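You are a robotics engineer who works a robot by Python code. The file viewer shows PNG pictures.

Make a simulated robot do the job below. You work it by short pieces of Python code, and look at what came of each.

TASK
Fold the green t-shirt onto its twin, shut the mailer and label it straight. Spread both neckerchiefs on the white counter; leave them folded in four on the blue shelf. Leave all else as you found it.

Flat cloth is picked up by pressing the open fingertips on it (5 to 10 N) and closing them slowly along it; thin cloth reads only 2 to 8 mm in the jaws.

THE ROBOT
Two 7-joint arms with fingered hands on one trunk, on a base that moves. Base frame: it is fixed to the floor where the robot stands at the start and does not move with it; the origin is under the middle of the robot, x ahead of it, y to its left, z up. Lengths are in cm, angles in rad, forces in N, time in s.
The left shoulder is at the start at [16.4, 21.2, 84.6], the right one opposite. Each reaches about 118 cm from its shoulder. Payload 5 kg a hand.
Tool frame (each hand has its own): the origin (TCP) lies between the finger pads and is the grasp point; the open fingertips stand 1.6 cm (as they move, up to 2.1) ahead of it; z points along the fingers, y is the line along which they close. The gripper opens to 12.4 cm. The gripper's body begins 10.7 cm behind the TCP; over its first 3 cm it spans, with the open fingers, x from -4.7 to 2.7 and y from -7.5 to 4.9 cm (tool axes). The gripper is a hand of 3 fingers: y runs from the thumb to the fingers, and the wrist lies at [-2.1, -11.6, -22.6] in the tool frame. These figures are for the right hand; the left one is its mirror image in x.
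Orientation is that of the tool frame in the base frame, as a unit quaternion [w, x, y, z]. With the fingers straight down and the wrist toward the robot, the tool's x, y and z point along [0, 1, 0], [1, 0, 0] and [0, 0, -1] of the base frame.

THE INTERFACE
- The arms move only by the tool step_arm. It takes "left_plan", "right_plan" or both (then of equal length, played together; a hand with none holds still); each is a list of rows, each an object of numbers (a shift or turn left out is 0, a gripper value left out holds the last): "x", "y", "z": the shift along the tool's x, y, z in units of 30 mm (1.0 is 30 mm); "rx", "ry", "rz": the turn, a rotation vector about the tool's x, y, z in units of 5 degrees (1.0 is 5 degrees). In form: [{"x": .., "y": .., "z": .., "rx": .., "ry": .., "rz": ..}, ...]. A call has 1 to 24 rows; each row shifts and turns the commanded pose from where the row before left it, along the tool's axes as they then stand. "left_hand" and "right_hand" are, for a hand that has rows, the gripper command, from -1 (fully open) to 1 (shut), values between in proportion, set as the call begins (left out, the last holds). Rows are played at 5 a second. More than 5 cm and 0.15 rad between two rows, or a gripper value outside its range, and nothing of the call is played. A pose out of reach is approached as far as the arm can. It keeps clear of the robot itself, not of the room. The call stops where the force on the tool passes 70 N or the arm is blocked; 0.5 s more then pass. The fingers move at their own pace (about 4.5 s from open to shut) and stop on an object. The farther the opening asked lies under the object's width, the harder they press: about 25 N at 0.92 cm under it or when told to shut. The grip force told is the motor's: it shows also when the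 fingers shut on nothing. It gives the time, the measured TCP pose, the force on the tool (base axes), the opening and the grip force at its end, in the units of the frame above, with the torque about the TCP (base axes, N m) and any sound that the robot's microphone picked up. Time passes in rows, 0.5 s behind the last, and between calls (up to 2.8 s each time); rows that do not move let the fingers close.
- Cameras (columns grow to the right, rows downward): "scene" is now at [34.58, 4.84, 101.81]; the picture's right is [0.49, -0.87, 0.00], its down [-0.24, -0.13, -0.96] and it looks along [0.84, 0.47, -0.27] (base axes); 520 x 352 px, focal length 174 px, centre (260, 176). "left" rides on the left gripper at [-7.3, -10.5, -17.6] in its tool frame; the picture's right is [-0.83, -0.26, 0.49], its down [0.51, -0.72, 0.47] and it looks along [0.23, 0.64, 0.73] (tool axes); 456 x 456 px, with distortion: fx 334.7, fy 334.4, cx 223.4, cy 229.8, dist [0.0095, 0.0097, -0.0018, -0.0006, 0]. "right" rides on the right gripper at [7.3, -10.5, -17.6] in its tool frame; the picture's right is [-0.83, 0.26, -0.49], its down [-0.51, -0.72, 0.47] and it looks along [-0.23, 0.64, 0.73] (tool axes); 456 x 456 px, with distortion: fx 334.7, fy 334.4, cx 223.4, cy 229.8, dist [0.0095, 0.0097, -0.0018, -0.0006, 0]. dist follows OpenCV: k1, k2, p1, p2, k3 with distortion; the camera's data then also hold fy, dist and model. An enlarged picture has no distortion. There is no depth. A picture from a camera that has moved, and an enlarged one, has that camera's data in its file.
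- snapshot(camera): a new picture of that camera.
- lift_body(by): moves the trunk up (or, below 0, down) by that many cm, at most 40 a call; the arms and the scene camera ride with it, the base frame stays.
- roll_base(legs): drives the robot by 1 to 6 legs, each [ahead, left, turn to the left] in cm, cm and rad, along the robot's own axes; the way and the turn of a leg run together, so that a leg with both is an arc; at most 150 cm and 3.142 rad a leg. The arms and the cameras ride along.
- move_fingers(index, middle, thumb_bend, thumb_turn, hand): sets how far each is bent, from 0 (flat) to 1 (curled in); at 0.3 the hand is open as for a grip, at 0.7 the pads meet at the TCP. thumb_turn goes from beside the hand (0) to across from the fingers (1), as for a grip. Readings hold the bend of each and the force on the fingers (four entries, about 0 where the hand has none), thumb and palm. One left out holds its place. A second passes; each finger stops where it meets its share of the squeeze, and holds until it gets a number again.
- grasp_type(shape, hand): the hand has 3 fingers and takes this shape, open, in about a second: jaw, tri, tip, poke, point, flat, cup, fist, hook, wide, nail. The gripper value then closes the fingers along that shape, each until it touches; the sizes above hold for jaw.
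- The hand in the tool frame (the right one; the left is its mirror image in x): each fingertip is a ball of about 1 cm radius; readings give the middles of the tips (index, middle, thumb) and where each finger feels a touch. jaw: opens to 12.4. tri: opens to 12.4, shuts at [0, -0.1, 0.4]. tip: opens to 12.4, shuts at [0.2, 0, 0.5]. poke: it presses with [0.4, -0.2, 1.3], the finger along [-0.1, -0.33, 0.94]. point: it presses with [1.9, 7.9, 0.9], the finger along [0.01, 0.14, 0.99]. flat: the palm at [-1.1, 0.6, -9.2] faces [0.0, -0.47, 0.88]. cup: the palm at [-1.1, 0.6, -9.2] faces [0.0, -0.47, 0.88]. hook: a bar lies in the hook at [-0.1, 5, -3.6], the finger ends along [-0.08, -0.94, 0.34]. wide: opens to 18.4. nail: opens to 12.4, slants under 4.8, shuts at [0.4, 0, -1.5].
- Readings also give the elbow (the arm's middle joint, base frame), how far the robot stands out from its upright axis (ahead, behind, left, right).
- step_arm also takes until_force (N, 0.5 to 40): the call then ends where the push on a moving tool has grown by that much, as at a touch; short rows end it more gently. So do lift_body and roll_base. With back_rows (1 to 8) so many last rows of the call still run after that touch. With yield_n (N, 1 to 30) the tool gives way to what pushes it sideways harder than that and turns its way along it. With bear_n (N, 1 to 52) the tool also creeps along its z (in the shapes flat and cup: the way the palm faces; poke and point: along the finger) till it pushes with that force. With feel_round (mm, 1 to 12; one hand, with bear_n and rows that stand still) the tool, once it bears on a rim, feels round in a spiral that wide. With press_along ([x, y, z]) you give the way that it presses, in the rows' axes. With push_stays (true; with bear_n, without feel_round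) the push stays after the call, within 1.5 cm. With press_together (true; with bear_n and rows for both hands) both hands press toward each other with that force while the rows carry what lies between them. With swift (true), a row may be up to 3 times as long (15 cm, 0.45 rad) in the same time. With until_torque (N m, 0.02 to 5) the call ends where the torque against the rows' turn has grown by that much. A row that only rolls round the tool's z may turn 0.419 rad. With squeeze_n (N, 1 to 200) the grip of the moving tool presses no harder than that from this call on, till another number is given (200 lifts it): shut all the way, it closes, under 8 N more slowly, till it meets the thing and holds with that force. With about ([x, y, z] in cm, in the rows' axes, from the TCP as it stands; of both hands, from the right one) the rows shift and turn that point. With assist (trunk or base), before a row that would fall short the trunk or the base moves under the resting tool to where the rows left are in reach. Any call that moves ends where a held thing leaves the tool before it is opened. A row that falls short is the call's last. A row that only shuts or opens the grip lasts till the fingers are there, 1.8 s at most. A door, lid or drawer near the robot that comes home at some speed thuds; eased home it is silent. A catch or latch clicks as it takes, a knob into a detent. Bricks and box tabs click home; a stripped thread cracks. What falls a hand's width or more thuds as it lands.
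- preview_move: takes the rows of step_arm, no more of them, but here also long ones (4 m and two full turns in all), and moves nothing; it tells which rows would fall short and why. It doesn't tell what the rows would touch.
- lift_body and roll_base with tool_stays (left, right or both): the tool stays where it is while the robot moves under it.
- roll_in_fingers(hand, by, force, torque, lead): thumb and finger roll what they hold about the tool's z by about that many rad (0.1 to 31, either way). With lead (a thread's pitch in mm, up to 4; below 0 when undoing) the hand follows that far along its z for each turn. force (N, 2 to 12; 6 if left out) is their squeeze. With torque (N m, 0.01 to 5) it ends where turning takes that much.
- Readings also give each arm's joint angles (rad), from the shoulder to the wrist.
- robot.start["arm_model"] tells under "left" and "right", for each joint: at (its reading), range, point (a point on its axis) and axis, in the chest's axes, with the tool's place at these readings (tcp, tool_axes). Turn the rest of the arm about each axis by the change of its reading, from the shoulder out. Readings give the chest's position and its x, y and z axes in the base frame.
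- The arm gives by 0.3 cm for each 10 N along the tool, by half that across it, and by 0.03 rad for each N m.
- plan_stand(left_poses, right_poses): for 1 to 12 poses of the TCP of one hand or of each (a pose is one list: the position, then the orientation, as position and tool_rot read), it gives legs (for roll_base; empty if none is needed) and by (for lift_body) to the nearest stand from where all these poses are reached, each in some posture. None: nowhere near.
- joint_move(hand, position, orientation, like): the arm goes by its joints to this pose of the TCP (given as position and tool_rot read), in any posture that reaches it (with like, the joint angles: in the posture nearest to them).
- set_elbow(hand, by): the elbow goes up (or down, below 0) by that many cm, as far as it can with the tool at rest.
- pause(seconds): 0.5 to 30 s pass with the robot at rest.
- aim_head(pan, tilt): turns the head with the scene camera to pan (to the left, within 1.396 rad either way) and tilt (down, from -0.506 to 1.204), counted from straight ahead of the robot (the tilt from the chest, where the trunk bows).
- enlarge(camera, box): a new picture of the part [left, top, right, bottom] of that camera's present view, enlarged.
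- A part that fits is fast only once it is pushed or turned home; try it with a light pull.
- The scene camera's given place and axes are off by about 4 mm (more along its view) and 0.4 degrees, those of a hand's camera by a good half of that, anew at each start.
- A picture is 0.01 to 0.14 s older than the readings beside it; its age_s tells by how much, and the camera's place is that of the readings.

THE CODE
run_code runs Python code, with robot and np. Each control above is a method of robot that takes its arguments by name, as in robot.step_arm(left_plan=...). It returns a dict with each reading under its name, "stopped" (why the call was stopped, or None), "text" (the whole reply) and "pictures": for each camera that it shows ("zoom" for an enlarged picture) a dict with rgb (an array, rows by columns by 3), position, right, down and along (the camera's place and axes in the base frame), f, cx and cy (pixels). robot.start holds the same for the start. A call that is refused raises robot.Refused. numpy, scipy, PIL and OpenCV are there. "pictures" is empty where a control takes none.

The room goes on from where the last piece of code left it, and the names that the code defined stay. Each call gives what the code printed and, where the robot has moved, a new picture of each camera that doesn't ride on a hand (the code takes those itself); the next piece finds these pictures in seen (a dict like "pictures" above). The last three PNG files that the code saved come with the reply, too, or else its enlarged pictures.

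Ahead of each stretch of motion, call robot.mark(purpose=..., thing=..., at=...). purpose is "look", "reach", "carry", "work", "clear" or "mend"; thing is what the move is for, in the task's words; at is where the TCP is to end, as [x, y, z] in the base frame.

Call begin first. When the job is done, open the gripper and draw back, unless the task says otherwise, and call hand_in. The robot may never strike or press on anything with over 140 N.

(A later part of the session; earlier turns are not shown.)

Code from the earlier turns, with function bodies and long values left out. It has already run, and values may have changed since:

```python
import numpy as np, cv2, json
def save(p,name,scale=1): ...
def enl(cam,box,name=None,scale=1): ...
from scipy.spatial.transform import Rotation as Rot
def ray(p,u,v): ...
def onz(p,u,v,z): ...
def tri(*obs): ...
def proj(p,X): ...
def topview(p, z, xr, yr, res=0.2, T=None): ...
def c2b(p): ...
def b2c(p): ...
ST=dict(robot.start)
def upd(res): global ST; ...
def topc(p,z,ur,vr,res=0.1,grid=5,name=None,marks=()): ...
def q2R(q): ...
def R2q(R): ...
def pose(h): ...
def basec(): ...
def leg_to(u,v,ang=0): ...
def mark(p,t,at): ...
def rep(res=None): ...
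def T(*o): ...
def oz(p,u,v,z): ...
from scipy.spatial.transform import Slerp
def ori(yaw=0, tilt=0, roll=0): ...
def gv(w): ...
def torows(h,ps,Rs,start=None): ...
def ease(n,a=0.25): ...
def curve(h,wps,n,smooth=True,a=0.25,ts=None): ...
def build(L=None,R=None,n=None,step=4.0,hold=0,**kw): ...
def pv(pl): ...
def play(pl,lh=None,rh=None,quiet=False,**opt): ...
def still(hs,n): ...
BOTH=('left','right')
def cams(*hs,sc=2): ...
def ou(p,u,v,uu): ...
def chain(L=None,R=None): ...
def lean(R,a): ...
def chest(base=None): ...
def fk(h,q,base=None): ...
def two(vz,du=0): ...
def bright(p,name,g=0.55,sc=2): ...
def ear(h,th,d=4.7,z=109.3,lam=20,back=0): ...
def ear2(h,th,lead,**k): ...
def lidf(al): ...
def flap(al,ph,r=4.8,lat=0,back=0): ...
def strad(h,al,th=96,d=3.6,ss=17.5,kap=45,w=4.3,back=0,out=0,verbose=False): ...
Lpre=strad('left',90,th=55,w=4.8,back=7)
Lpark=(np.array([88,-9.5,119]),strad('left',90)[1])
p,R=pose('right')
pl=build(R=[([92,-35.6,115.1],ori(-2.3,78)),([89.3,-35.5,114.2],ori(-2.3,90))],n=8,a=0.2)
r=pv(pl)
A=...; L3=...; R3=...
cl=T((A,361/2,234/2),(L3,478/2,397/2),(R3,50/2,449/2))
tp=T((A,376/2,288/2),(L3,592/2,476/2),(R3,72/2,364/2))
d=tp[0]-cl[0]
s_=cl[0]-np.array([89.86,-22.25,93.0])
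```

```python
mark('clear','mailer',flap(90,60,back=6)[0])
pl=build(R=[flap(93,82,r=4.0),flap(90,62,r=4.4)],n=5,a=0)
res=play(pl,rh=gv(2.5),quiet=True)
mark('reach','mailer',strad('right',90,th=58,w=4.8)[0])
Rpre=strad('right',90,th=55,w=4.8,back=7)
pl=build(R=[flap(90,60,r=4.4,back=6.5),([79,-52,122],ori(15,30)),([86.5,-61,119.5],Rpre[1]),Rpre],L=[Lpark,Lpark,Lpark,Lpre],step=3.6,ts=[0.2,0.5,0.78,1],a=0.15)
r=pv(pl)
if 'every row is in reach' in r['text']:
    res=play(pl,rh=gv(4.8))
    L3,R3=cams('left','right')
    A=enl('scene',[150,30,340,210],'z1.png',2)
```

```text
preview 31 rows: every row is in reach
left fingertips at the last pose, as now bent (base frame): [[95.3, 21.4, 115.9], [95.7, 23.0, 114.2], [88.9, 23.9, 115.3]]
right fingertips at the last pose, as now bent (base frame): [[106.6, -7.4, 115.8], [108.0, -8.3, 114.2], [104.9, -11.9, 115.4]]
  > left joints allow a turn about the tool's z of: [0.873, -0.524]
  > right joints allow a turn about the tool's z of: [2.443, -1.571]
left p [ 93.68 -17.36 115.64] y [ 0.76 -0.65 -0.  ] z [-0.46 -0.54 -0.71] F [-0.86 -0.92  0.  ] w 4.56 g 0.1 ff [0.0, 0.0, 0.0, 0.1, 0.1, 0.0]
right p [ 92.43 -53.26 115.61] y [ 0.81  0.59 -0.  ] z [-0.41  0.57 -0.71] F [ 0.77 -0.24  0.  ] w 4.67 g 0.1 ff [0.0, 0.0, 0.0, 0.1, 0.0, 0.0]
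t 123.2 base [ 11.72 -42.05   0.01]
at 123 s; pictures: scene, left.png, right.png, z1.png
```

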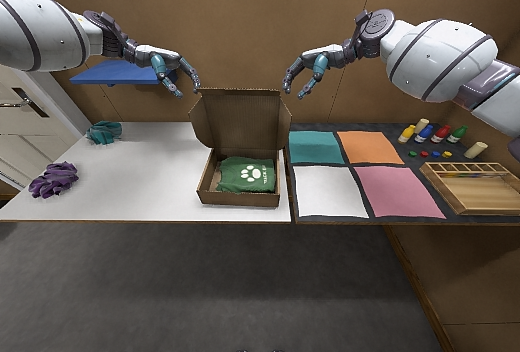

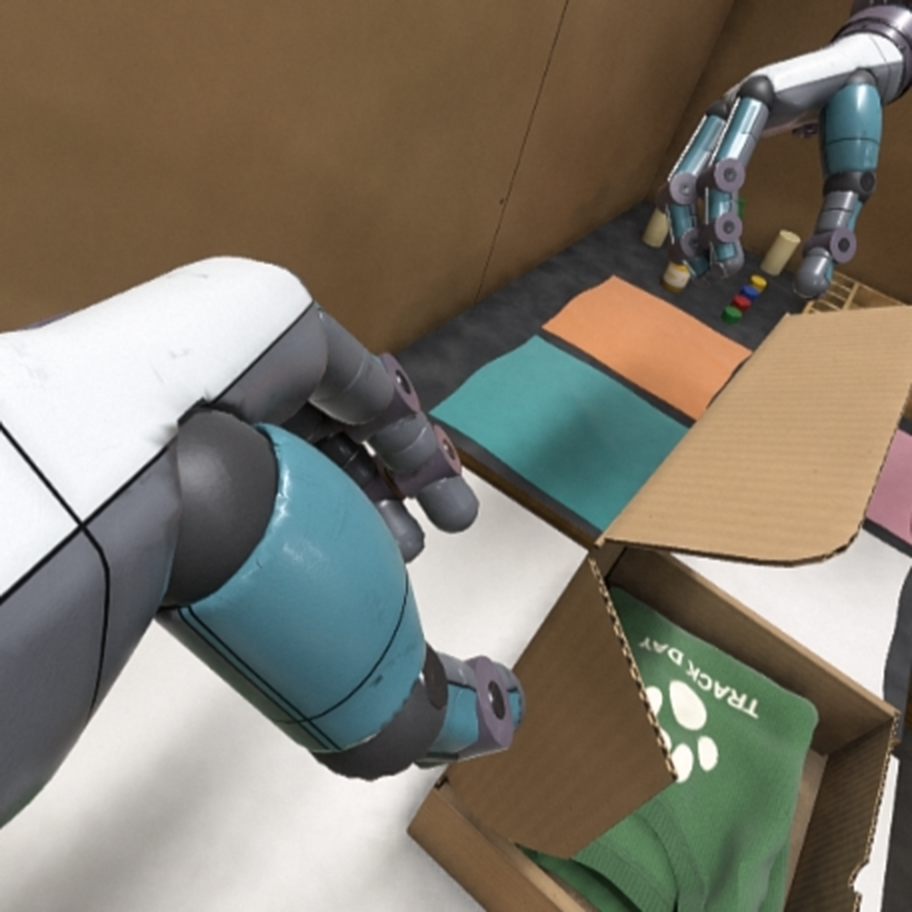

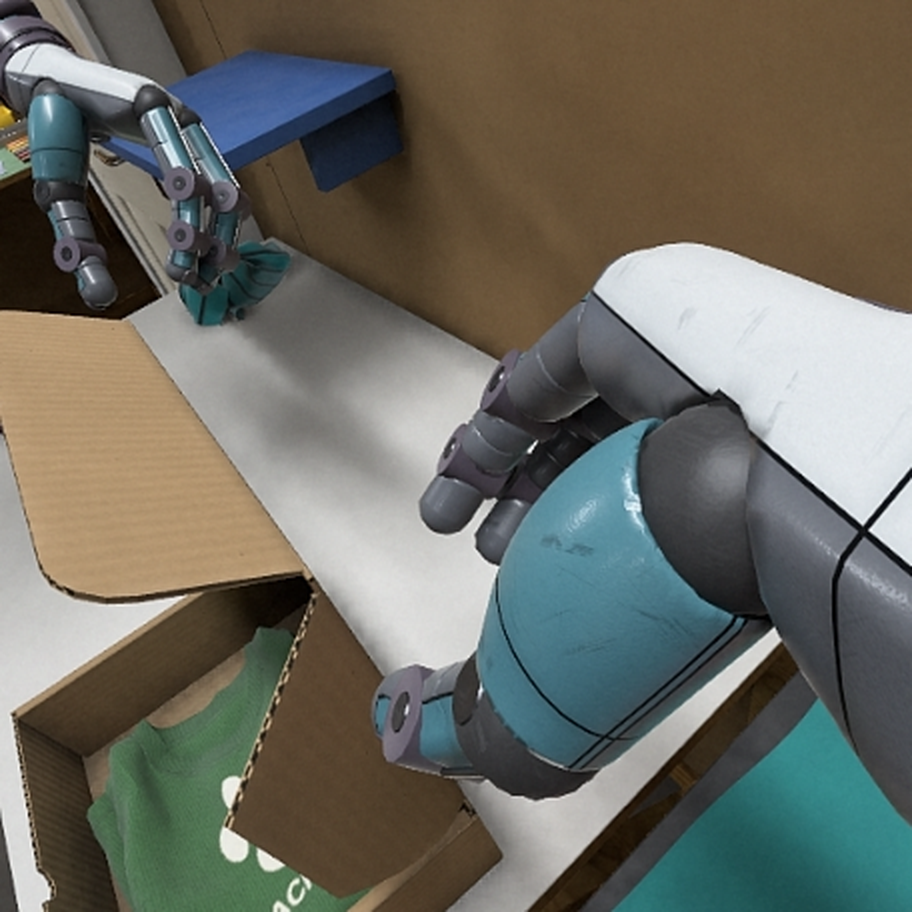

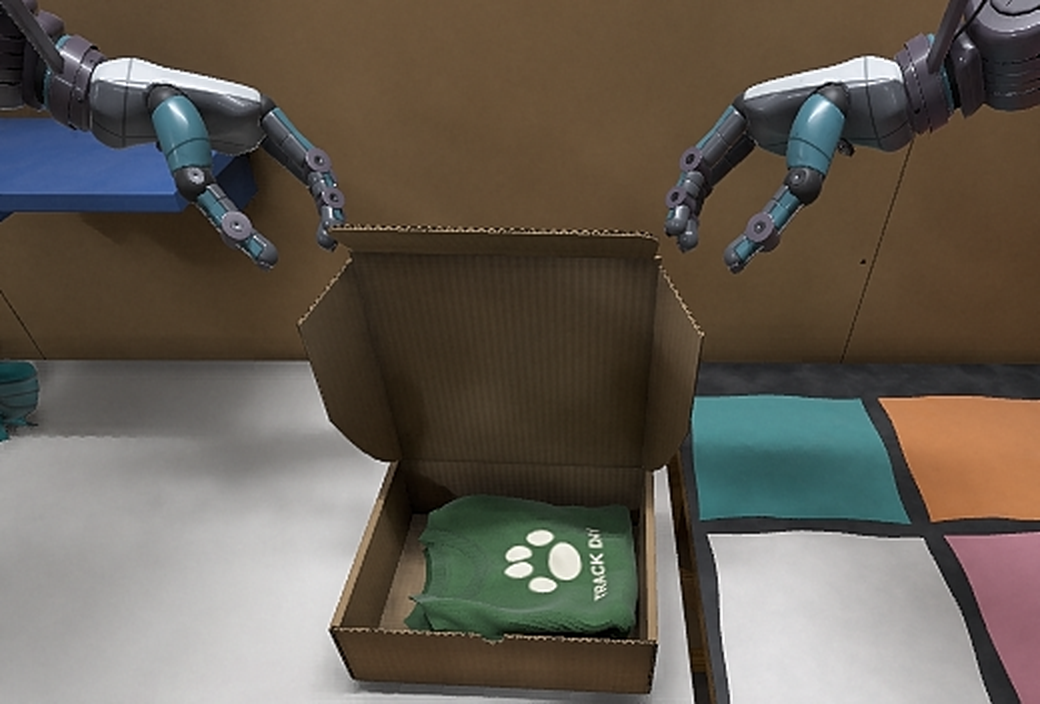

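```python
print('ear tip L',T((A,297/2,324/2),(L3,675/2,782/2)),'R',T((A,703/2,335/2),(R3,227/2,827/2)))
print('shoulder L',T((A,350/2,251/2),(L3,601/2,542/2),(R3,128/2,319/2)),'R',T((A,661/2,257/2),(R3,310/2,576/2),(L3,790/2,314/2)))
print('hinge L',T((A,396/2,461/2),(L3,440/2,785/2)),'R',T((A,647/2,470/2),(R3,470/2,811/2)))
print('flap tip L',T((A,350/2,226/2),(L3,848/2,548/2)),'R',T((A,640/2,233/2),(R3,48/2,578/2)))
for n,(u,v) in dict(FL=(331,627),FR=(657,640)).items(): print(n,oz(A,u/2,v/2,92.2))
print('FL',T((A,331/2,627/2),(R3,12/2,713/2)),'FR',T((A,657/2,640/2),(L3,898/2,712/2)))
print('back bottom',oz(L3,408/2,831/2,84),oz(R3,502/2,857/2,84))
```

```text
ear tip L (array([ 84.15, -19.27, 112.01]), [0.31, 0.31]) R (array([ 82.75, -51.58, 111.59]), [0.14, 0.14])
shoulder L (array([ 90.63, -22.96, 115.59]), [0.81, 0.56, 0.39]) R (array([ 89.17, -48.66, 115.72]), [0.79, 0.35, 0.77])
hinge L (array([ 90.59, -22.23,  92.67]), [0.4, 0.4]) R (array([ 89.82, -49.12,  91.69]), [0.16, 0.16])
flap tip L (array([ 84.11, -25.32, 119.61]), [0.23, 0.23]) R (array([ 83.17, -45.9 , 119.43]), [0.12, 0.12])
FL [ 68.45 -20.12  92.2 ]
FR [ 67.13 -48.35  92.2 ]
FL (array([ 68.04, -20.36,  92.78]), [0.02, 0.02]) FR (array([ 66.22, -48.35,  93.84]), [0.3, 0.3])
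back bottom [ 90.93 -22.45  84.  ] [ 89.85 -49.96  84.  ]
at 123 s; pictures: none, as the robot has not moved
```

```python
BX=dict(H=np.array([89.9,-35.65,92.8]),yaw=-2.8)
mark('work','mailer',strad('left',28,th=99,w=4.8)[0])
WW={h:[strad(h,90,th=57,w=4.8,back=2.5),strad(h,90,th=60,w=4.8)]+[strad(h,90,th=t,w=4.8) for t in(73,86,99)] for h in BOTH}
pl=build(L=WW['left'],R=WW['right'],n=12,a=0.15,ts=[0.3,0.55,0.7,0.85,1])
res=play(pl)
L3,R3=cams('left','right')
A=enl('scene',[150,60,340,210],'z1.png',2)
```

```text
> left joints allow a turn about the tool's z of: [1.222, -0.524]
  > right joints allow a turn about the tool's z of: [2.793, -1.92]
left p [ 89.48 -24.06 110.5 ] y [ 0.76 -0.66 -0.  ] z [-0.47 -0.54 -0.7 ] F [-0.79  2.34 -1.4 ] w 4.83 g 0.1 ff [0.0, 0.0, 0.0, 0.1, 3.0, 0.1]
right p [ 88.43 -47.21 110.53] y [0.81 0.58 0.01] z [-0.41  0.58 -0.71] F [ 0.56 -3.34 -0.1 ] w 4.66 g 0.0 ff [0.0, 0.1, 0.0, 0.0, 3.0, 0.1]
t 126.1 base [ 11.71 -42.05   0.01]
at 126 s; pictures: scene, left.png, right.png, z1.png
```

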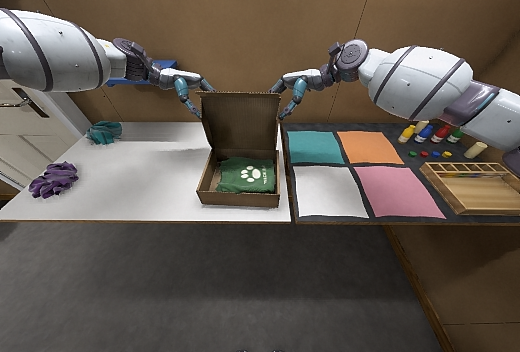

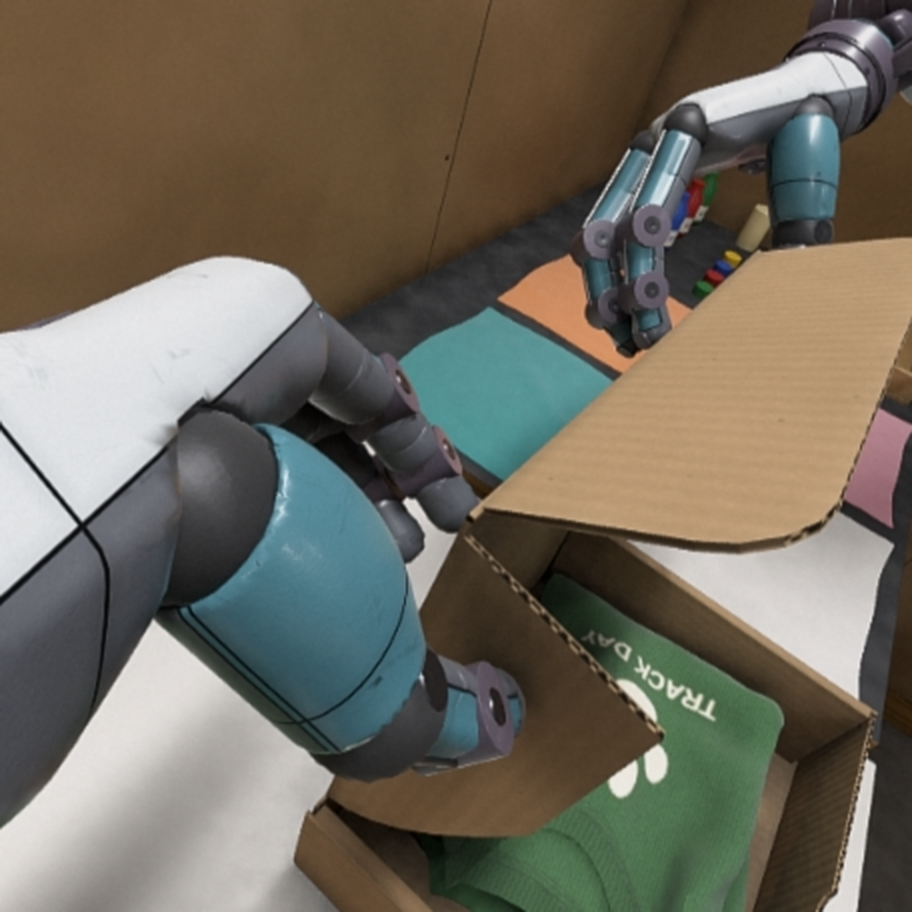

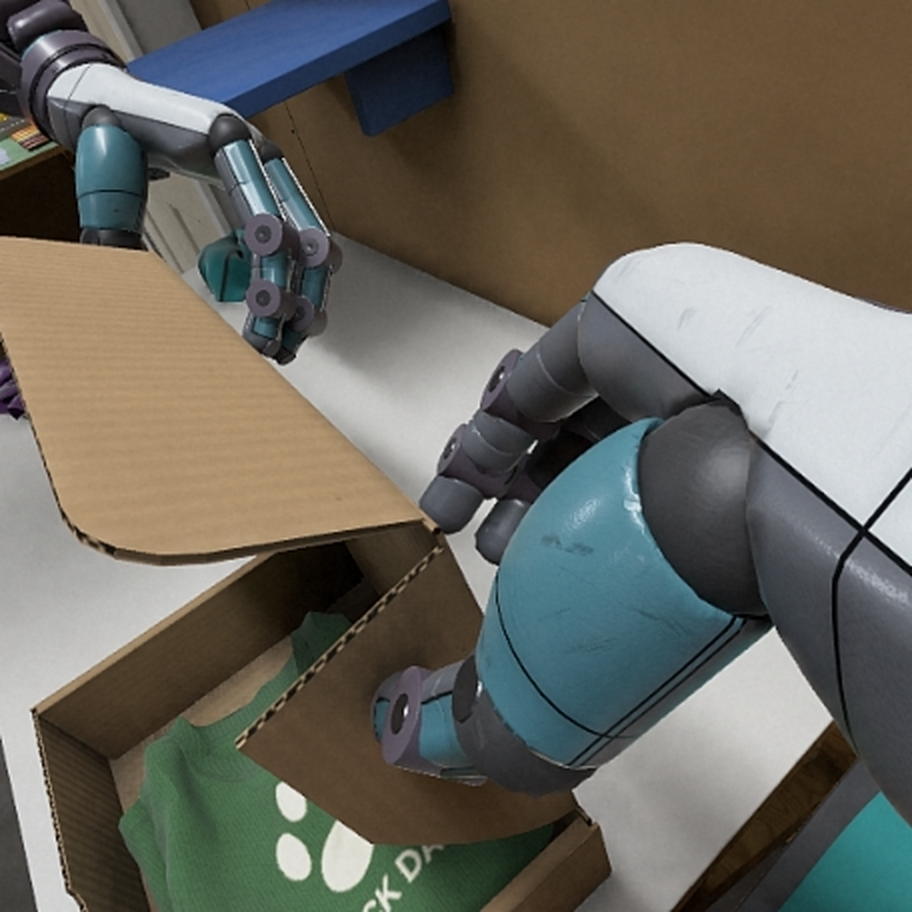

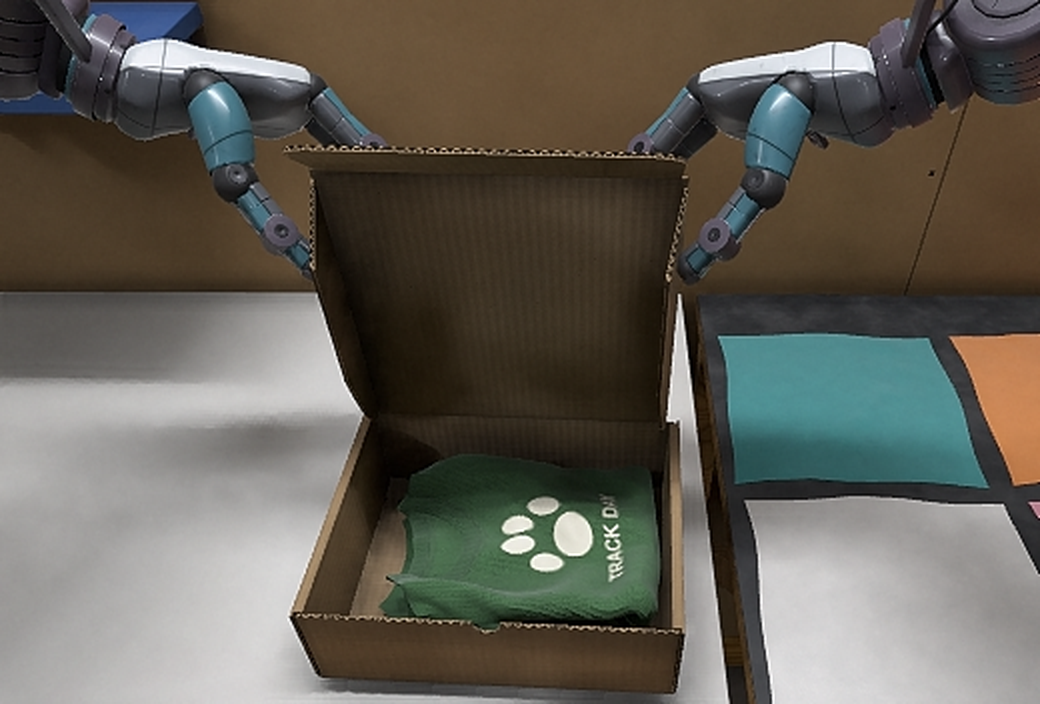

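```python
als=np.linspace(82,29,8)
WW={h:[strad(h,a_,th=99,w=4.8) for a_ in als] for h in BOTH}
pl=build(L=WW['left'],R=WW['right'],n=18,a=0.2)
r=pv(pl)
if 'every row is in reach' in r['text']:
    res=play(pl)
    L3,R3=cams('left','right')
    A=enl('scene',[160,110,320,230],'z1.png',2)
```

```text
preview 18 rows: every row is in reach
left fingertips at the last pose, as now bent (base frame): [[79.3, 7.5, 102.5], [80.6, 9.5, 102.6], [75.8, 11.4, 97.9]]
right fingertips at the last pose, as now bent (base frame): [[85.7, -8.6, 102.6], [88.1, -9.0, 102.8], [85.6, -13.7, 98.1]]
  > left joints allow a turn about the tool's z of: [4.712, 0.0]
  > right joints allow a turn about the tool's z of: [1.92, -4.712]
left p [ 74.6  -23.35 100.72] y [ 0.35 -0.64  0.69] z [ 0.39 -0.57 -0.72] F [-2.85  0.98  4.7 ] w 4.92 g 0.1 ff [3.3, 0.1, 0.0, 0.0, 2.3, 0.0]
right p [ 73.37 -46.26 100.71] y [0.42 0.6  0.69] z [ 0.43  0.53 -0.73] F [-0.6  -2.03 -1.3 ] w 4.81 g 0.1 ff [0.0, 0.0, 0.0, 0.1, 2.5, 0.0]
t 130.4 base [ 11.72 -42.05   0.01]
at 130 s; pictures: scene, left.png, right.png, z1.png
```

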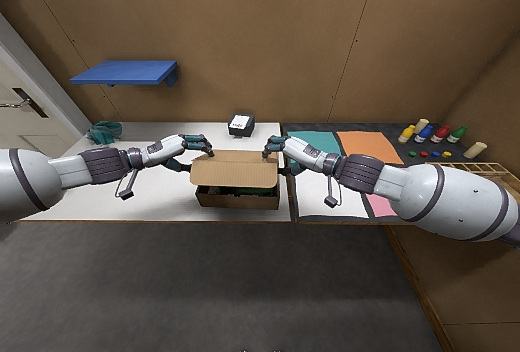

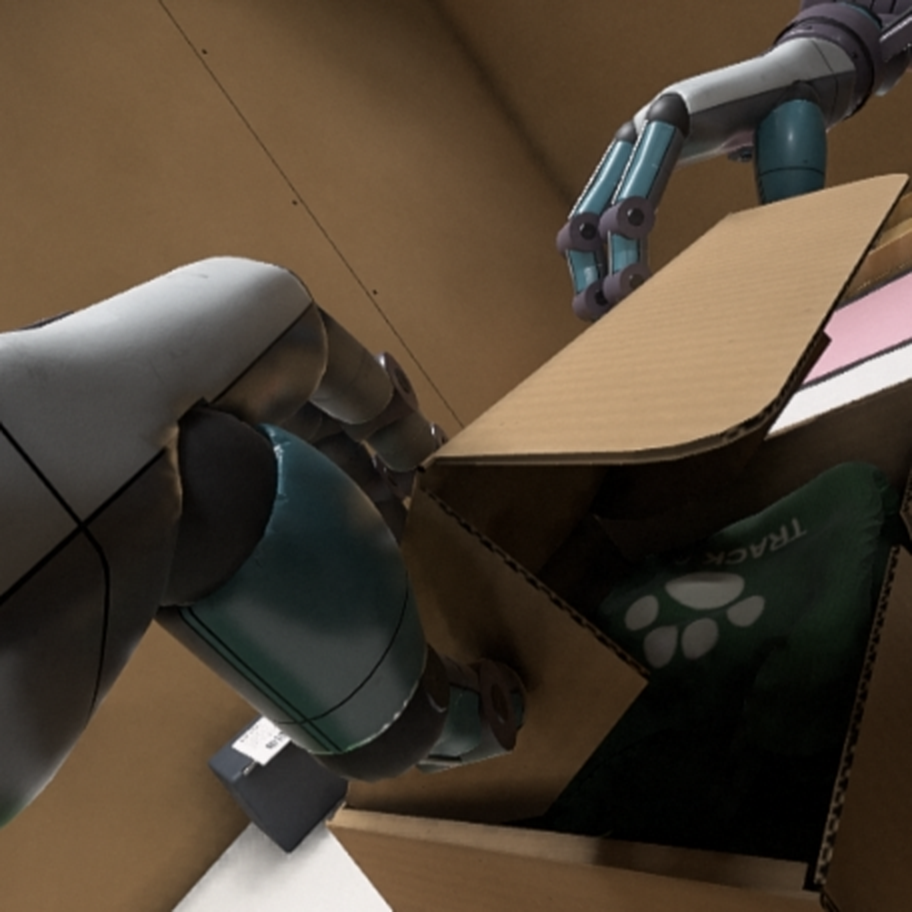

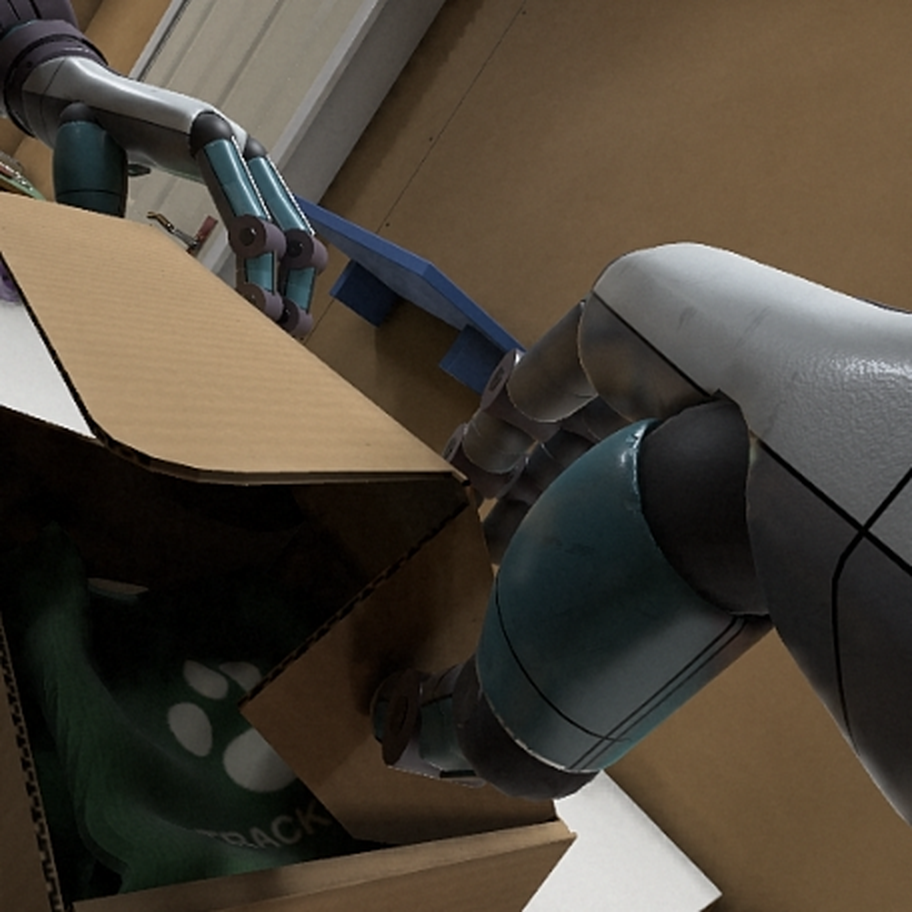

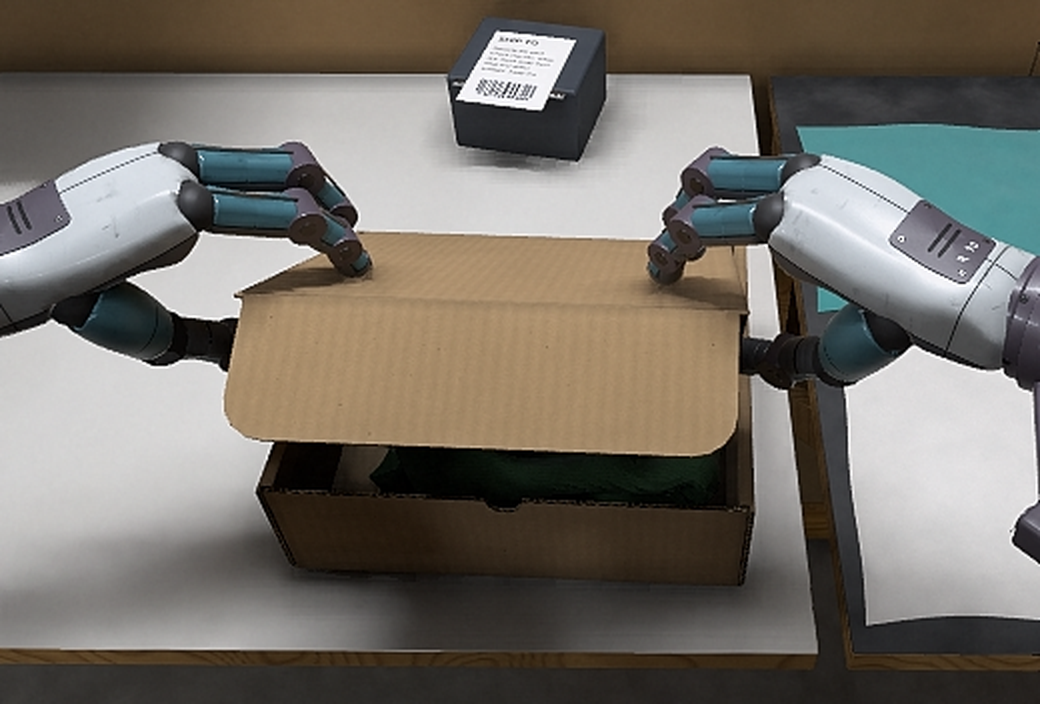

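```python
sL=T((A,235/2,296/2),(L3,419/2,468/2)); sR=T((A,748/2,314/2),(R3,468/2,484/2)); print('shoulders',sL,sR)
tL=T((A,268/2,441/2),(L3,770/2,410/2)); tR=T((A,697/2,457/2),(R3,135/2,462/2)); print('tips',tL,tR)
print('ear tips',T((L3,648/2,678/2),(R3,60/2,520/2))[0],)
for n,(u,v) in dict(FL=(256,486),FR=(753,506),notch=(504,497),BR=(748,246)).items(): print(n,oz(A,u/2,v/2,92.2))
for n,(u,v) in dict(FLb=(293,567),FRb=(744,586)).items(): print(n,oz(A,u/2,v/2,84))
print('FL',T((A,256/2,486/2),(L3,822/2,900/2)),'BR',T((A,748/2,246/2),(R3,576/2,835/2)))
print('hand-cam BL',oz(L3,328/2,822/2,92.6),'FL',oz(L3,815/2,890/2,92.6),'BR',oz(R3,576/2,835/2,92.6),'FR',oz(R3,62/2,905/2,92.6))
def tips(h):
    p,R=pose(h); return np.array([p+R@np.array(t) for t in ST[h+'_fingertips']])
print(tips('left'),tips('right'),ST['left_joint angles'])
D1=enl('scene',[215,105,270,145],'z2.png',2)
```

```text
shoulders (array([ 70.  , -21.59, 104.94]), [0.15, 0.15]) (array([ 69.18, -47.17, 104.42]), [0.06, 0.06])
tips (array([ 63.16, -24.14, 101.99]), [0.13, 0.13]) (array([ 62.75, -44.53, 101.13]), [0.01, 0.01])
ear tips [ 71.87 -27.66  92.3 ]
FL [ 67.42 -19.78  92.2 ]
FR [ 66.09 -48.2   92.2 ]
notch [ 66.68 -34.08  92.2 ]
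BR [ 88.3  -49.46  92.2 ]
FLb [ 67.04 -19.91  84.  ]
FRb [ 65.73 -48.31  84.  ]
FL (array([ 66.47, -20.3 ,  93.28]), [0.14, 0.14]) BR (array([ 88.25, -49.57,  92.42]), [0.19, 0.19])
hand-cam BL [ 90.53 -22.14  92.6 ] FL [ 66.92 -20.97  92.6 ] BR [ 88.16 -49.74  92.6 ] FR [ 64.86 -48.05  92.6 ]
[[ 75.17 -26.22 102.65]
 [ 77.18 -24.97 102.76]
 [ 73.46 -21.33  98.16]] [[ 74.33 -43.59 102.57]
 [ 76.23 -44.92 102.75]
 [ 72.   -48.2   98.06]] [-1.175, 1.785, 1.253, 2.119, 0.353, 0.26, 0.908]
at 130 s; pictures: z2.png
```

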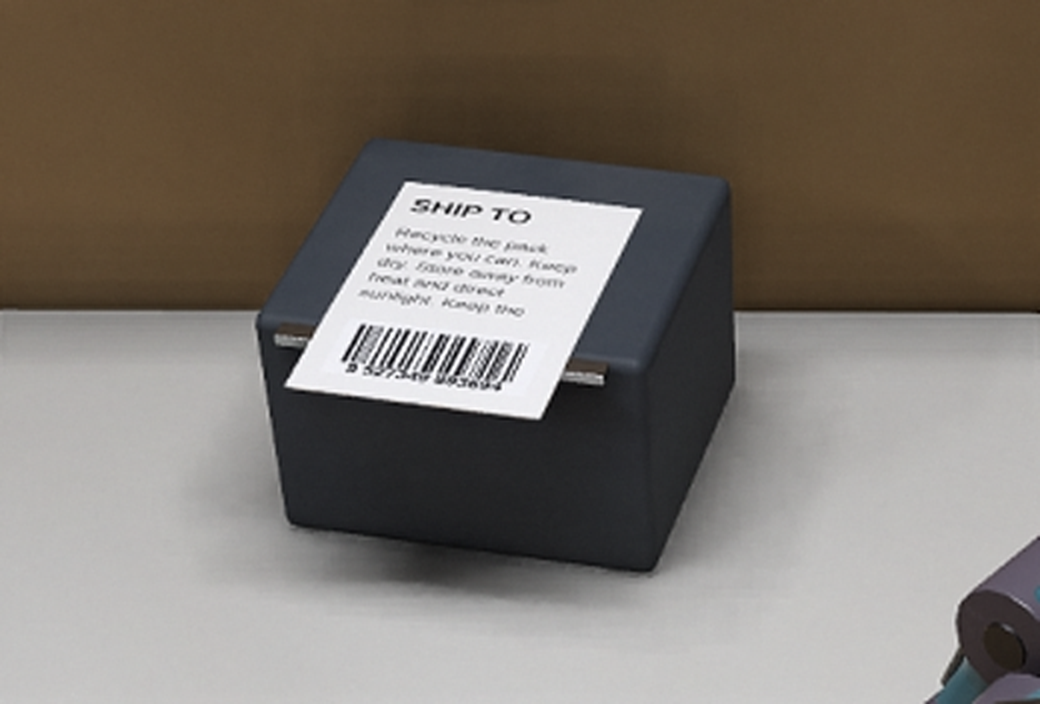

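```python
BX=dict(H=np.array([88.9,-35.35,92.8]),yaw=-2.8)
LI=np.array(ST['left_fingertips'][0]); 
def ltop(al,kap=38,rho=8,ss=17.3,aa=-3.7,bb=1.1):
    s,b,l,f=lidf(al); a=l; k=np.radians(kap); ro=np.radians(rho)
    y=-np.cos(ro)*a+np.sin(ro)*b; z=np.cos(k)*(-np.sin(ro)*a-np.cos(ro)*b)-np.sin(k)*s; R=np.stack([np.cross(y,z),y,z],1)
    return (BX['H']+(12.95+aa)*a+ss*s+bb*b-R@LI,R)
def push(al,ph,r0=4.3,tilt=50,gap=0,lat=1.5,LL=22.4):
    s,b,l,f=lidf(al); p=np.radians(ph); e=np.cos(p)*s-np.sin(p)*b; n=np.sin(p)*s+np.cos(p)*b
    R=ori(BX['yaw'],tilt); fi=R@np.array([0,0.6,0.5]); th=R@np.array([0,-1.2,0.4])
    dn=1.15+gap-min(fi@n,th@n)
    return (BX['H']+LL*s+(r0-fi@e)*e+dn*n+lat*l,R)
s,b,l,f=lidf(31); ti=tips('left')[0]-BX['H']; print('index s,b,a',ti@s,ti@b,ti@l-12.95)
pR,RR_=pose('right')
print(ltop(31)[0],push(28,52,gap=2.5)[0],push(27,85)[0],push(24,106,r0=4.8)[0],push(16,104,r0=3.4)[0])
RW=[(pR+[-0.5,-2.2,2],RR_),([66,-47,109.5],ori(25,42)),push(28,52,gap=3,tilt=42),push(27,85),push(24,106,r0=4.8),push(16,104,r0=3.4),([62,-36,102],ori(0,45))]
LW=[ltop(31,kap=42,rho=25),ltop(30),ltop(28),ltop(27),ltop(24,kap=35),ltop(16,kap=30),ltop(0,kap=20)]
r=chain(L=LW,R=RW)
```

```text
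index s,b,a 17.212664977599058 1.1519120553223106 -4.497693209833033
[ 75.88 -22.   102.81] [ 62.76 -32.57 105.4 ] [ 65.02 -32.68  99.79] [ 65.96 -32.73  97.18] [ 65.43 -32.7   95.48]
right hand would fall short: row 2, 3, 4, 5, 6, 7 (row 2: joint 4 at its end (1 is at the shoulder); short by 5.2 cm and 0.262 rad; the last pose is in reach with the trunk moved by 5.0 cm; with assist the robot looks for a place from which the rows are in reach)
left fingertips at the last pose, as now bent (base frame): [[76.1, 7.0, 93.8], [78.1, 8.0, 94.6], [74.3, 13.7, 93.3]]
right fingertips at the last pose, as now bent (base frame): [[73.5, -5.0, 104.0], [74.6, -7.1, 104.1], [69.3, -7.8, 99.3]]
at 130 s; pictures: scene
```

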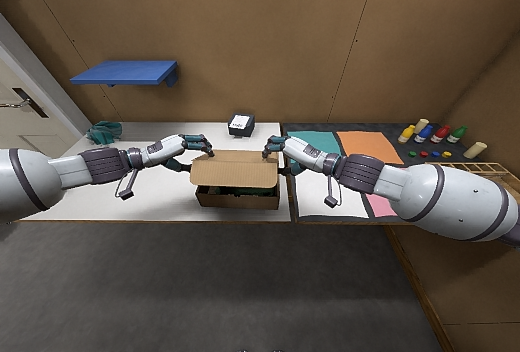

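```python
def ltop(al,kap=38,rho=8,ss=17.2,aa=-4.2,bb=1.1):
    s,b,l,f=lidf(al); a=l; k=np.radians(kap); ro=np.radians(rho)
    y=-np.cos(ro)*a+np.sin(ro)*b; z=np.cos(k)*(-np.sin(ro)*a-np.cos(ro)*b)-np.sin(k)*s; R=np.stack([np.cross(y,z),y,z],1)
    return (BX['H']+(12.95+aa)*a+ss*s+bb*b-R@LI,R)
Rm=Slerp([0,1],Rot.from_matrix([RR_,ori(0,22)]))
RW=[(pR+[0,-2.0,2.5],Rm(0.1).as_matrix()),([72,-44.5,109],Rm(0.6).as_matrix()),([68,-37,110],ori(-2,24)),push(28,52,gap=2.5,tilt=38),push(27,85,tilt=48),push(24,106,r0=4.8),push(16,104,r0=3.4),([63,-35,102],ori(0,40))]
LW=[ltop(31,kap=42,rho=25),ltop(30),ltop(29),ltop(28),ltop(27),ltop(24,kap=35),ltop(16,kap=30),ltop(0,kap=20)]
r=chain(L=LW,R=RW)
pl=build(L=LW[:4],R=RW[:4],step=2.6,ts=[0.2,0.5,0.75,1]); r=pv(pl)
```

```text
right hand would fall short: row 3 (row 3: joint 4 at its end (1 is at the shoulder); short by 8.6 cm and 0.419 rad; another posture of the arm reaches the last pose; with assist the robot looks for a place from which the rows are in reach)
left fingertips at the last pose, as now bent (base frame): [[76.4, 6.6, 93.8], [78.4, 7.6, 94.6], [74.6, 13.3, 93.3]]
right fingertips at the last pose, as now bent (base frame): [[74.2, -3.6, 103.8], [75.2, -5.7, 103.9], [69.6, -6.5, 99.6]]
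preview 19 rows: right hand would fall short: row 10, 11, 15, 16, 17, 18, 19 (row 10: joint 4 at its end (1 is at the shoulder); short by 0.8 cm and 0.052 rad; another posture of the arm reaches the last pose; with assist the robot looks for a place from which the rows are in reach)
left fingertips at the last pose, as now bent (base frame): [[78.7, 7.5, 101.7], [80.8, 8.7, 102.1], [76.6, 14.1, 101.2]]
right fingertips at the last pose, as now bent (base frame): [[73.2, -1.5, 106.9], [74.2, -3.7, 107.0], [68.4, -4.3, 102.9]]
at 130 s; pictures: scene
```

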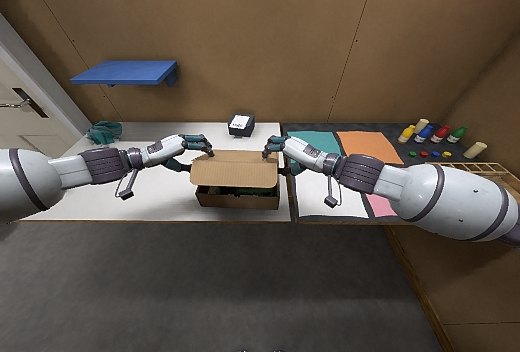

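```python
res=upd(robot.roll_base(legs=[[-7,0,0]],tool_stays='both')); rep(res)
pR,RR_=pose('right')
RW[0]=(pR+[0,-2.0,2.5],Rm(0.1).as_matrix())
r=chain(L=LW,R=RW)
pl=build(L=LW[:4],R=RW[:4],step=2.6,ts=[0.2,0.5,0.75,1]); r=pv(pl)
A=enl('scene',[165,110,315,220],'z1.png',2)
for n,(u,v) in dict().items(): pass
```

```text
left p [ 74.61 -23.33 100.75] y [ 0.35 -0.63  0.69] z [ 0.38 -0.57 -0.72] F [-2.23  1.13  3.  ] w 4.76 g 0.0 ff [3.8, 0.0, 0.0, 0.1, 2.3, 0.0]
right p [ 73.39 -46.25 100.72] y [0.42 0.6  0.69] z [ 0.43  0.53 -0.73] F [-0.39 -1.58 -0.7 ] w 4.66 g 0.1 ff [0.1, 0.1, 0.1, 0.0, 2.4, 0.1]
t 132.7 base [  4.83 -41.86   0.01]
every row is in reach
left fingertips at the last pose, as now bent (base frame): [[76.4, 6.7, 93.9], [78.3, 7.7, 94.7], [74.5, 13.3, 93.4]]
right fingertips at the last pose, as now bent (base frame): [[74.1, -3.6, 103.8], [75.2, -5.8, 103.8], [69.7, -6.5, 99.6]]
preview 19 rows: every row is in reach
left fingertips at the last pose, as now bent (base frame): [[78.7, 7.7, 101.8], [80.8, 8.7, 102.2], [76.5, 14.2, 101.3]]
right fingertips at the last pose, as now bent (base frame): [[73.2, -1.6, 106.9], [74.1, -3.8, 107.0], [68.5, -4.3, 102.9]]
at 133 s; pictures: scene, z1.png
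```

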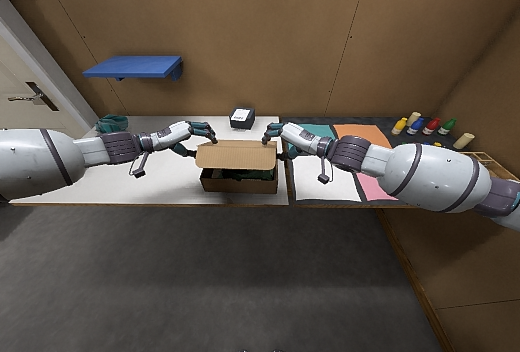

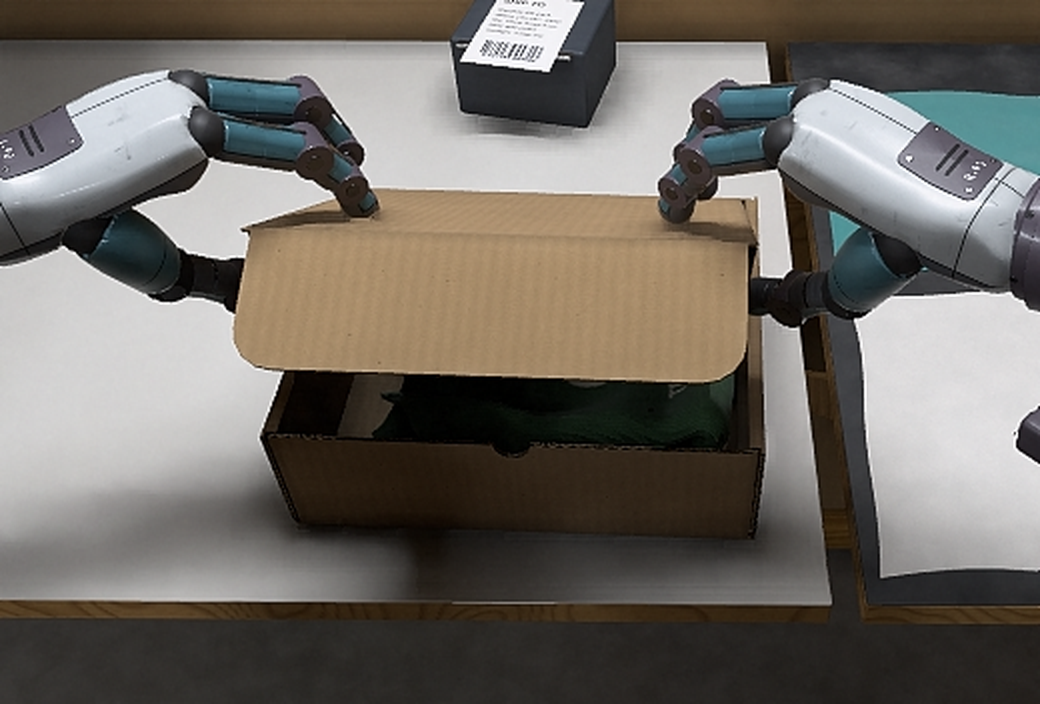

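```python
RW[0]=(pR+[0,-3.5,4.3],Rm(0.15).as_matrix()); RW[1]=([71.5,-45.5,110],Rm(0.6).as_matrix())
mark('reach','mailer',push(28,56)[0])
pl=build(L=LW[:4],R=RW[:4],step=2.6,ts=[0.24,0.5,0.77,1]); r=pv(pl)
if 'every row is in reach' in r['text']:
    res=play(pl,rh=1)
    L3,R3=cams('left','right')
    A=enl('scene',[165,110,315,220],'z1.png',2)
```

```text
preview 19 rows: every row is in reach
left fingertips at the last pose, as now bent (base frame): [[78.7, 7.7, 101.8], [80.7, 8.7, 102.2], [76.5, 14.1, 101.3]]
right fingertips at the last pose, as now bent (base frame): [[73.1, -1.6, 106.9], [74.1, -3.8, 107.0], [68.5, -4.3, 102.9]]
  > left joints allow a turn about the tool's z of: [6.283, -3.316]
  > right joints allow a turn about the tool's z of: [0.0, -1.92]
left p [ 75.36 -22.5  102.06] y [ 0.02 -0.99  0.12] z [ 0.17 -0.12 -0.98] F [-1.09 -2.14  0.3 ] w 4.82 g 0.0 ff [0.3, 0.0, 0.0, 0.1, 0.0, 0.0]
right p [ 62.89 -32.64 105.32] y [ 0.79 -0.04  0.61] z [ 0.61 -0.03 -0.79] F [ 0.06 -0.58  0.1 ] w 0.0 g 3.0 ff [0.1, 0.1, 0.0, 0.0, 0.0, 0.0]
t 137.0 base [  4.82 -41.87   0.01]
at 137 s; pictures: scene, left.png, right.png, z1.png
```

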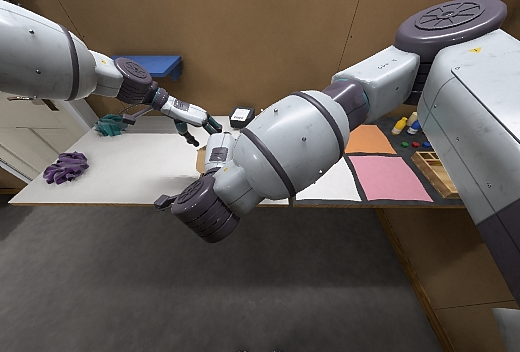

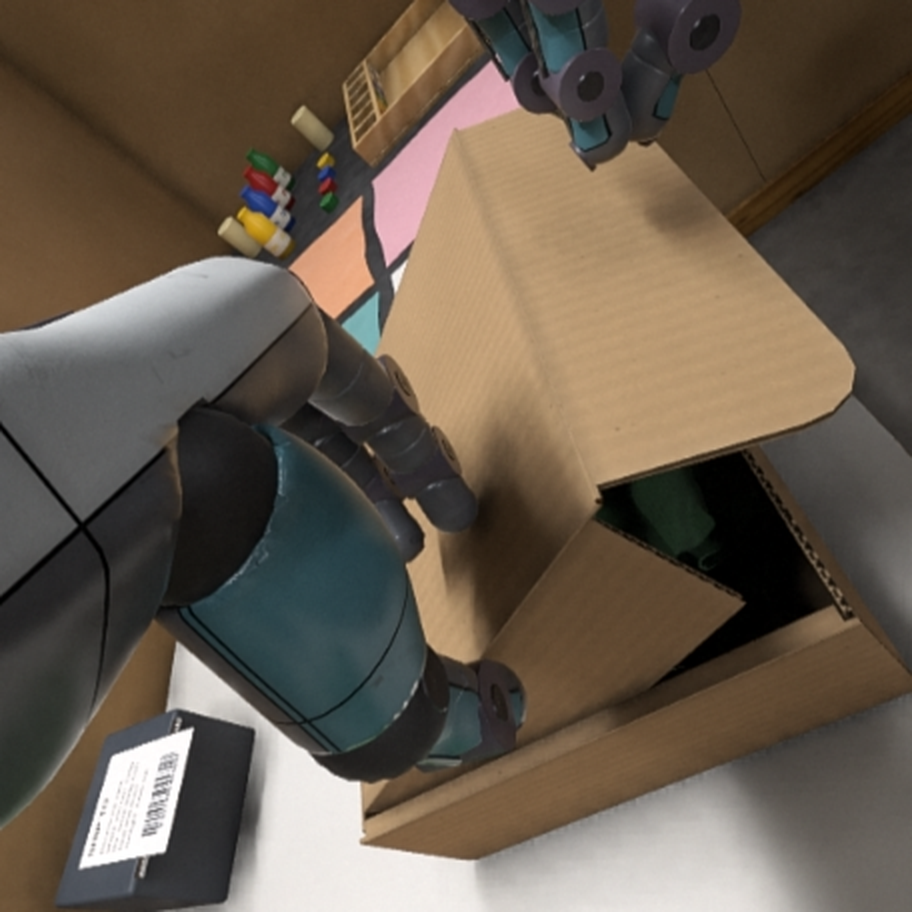

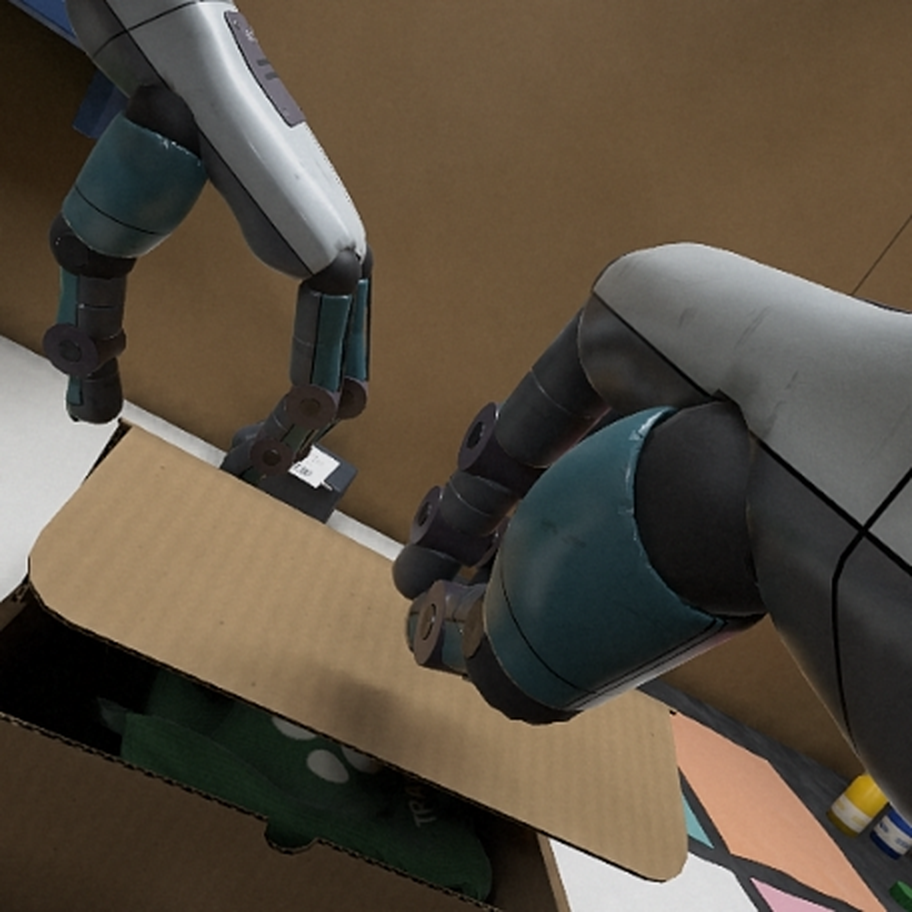

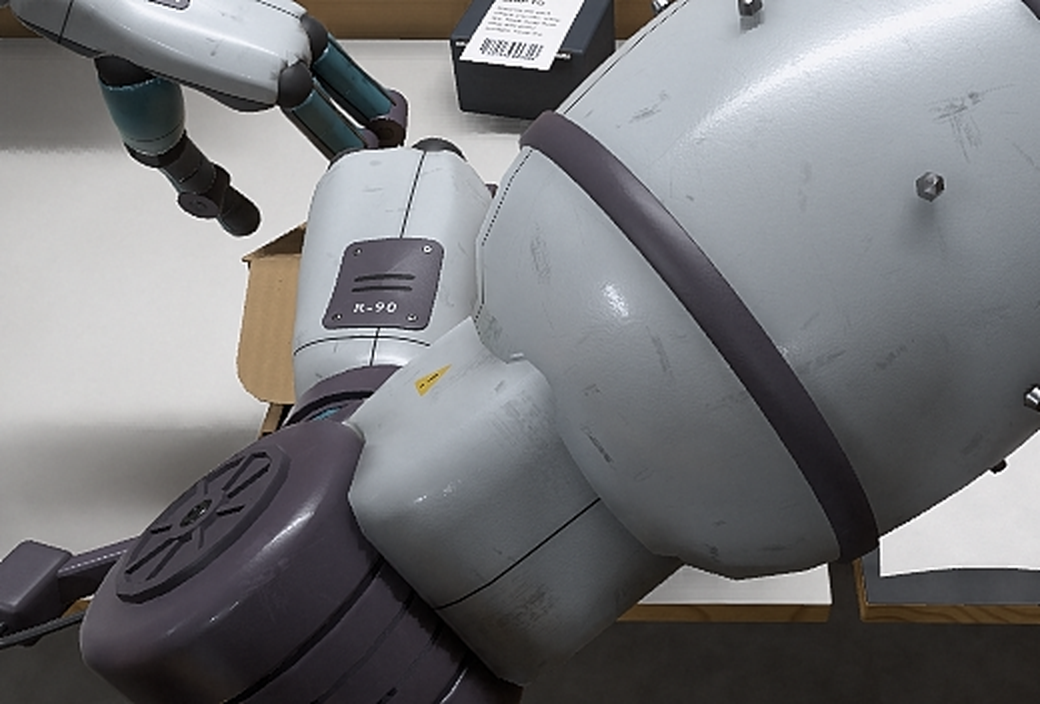

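```python
mark('work','mailer',push(16,104,r0=3.4)[0])
def lidstate():
    global L3,R3
    L3,R3=cams('left','right')
pl=build(L=[ltop(28),ltop(27.5),ltop(27)],R=[push(28,56,tilt=41),push(27.5,72,tilt=45),push(27,88,r0=4.5,tilt=49)],n=10,a=0.15,ts=[0.35,0.67,1])
res=play(pl); lidstate()
```

```text
> left joints allow a turn about the tool's z of: [6.283, -3.316]
  > right joints allow a turn about the tool's z of: [0.175, -2.269]
left p [ 75.3  -22.42 101.81] y [ 0.01 -0.99  0.12] z [ 0.19 -0.11 -0.98] F [-1.25 -2.73  0.  ] w 4.82 g 0.1 ff [0.0, 0.0, 0.0, 0.1, 0.0, 0.0]
right p [ 65.02 -32.59  99.49] y [ 0.65 -0.03  0.76] z [ 0.75 -0.04 -0.66] F [-0.97 -0.44  1.7 ] w 0.0 g 2.9 ff [0.1, 0.0, 0.0, 0.0, 0.0, 0.0]
t 139.5 base [  4.8  -41.86   0.01]
at 140 s; pictures: scene, left.png, right.png
```

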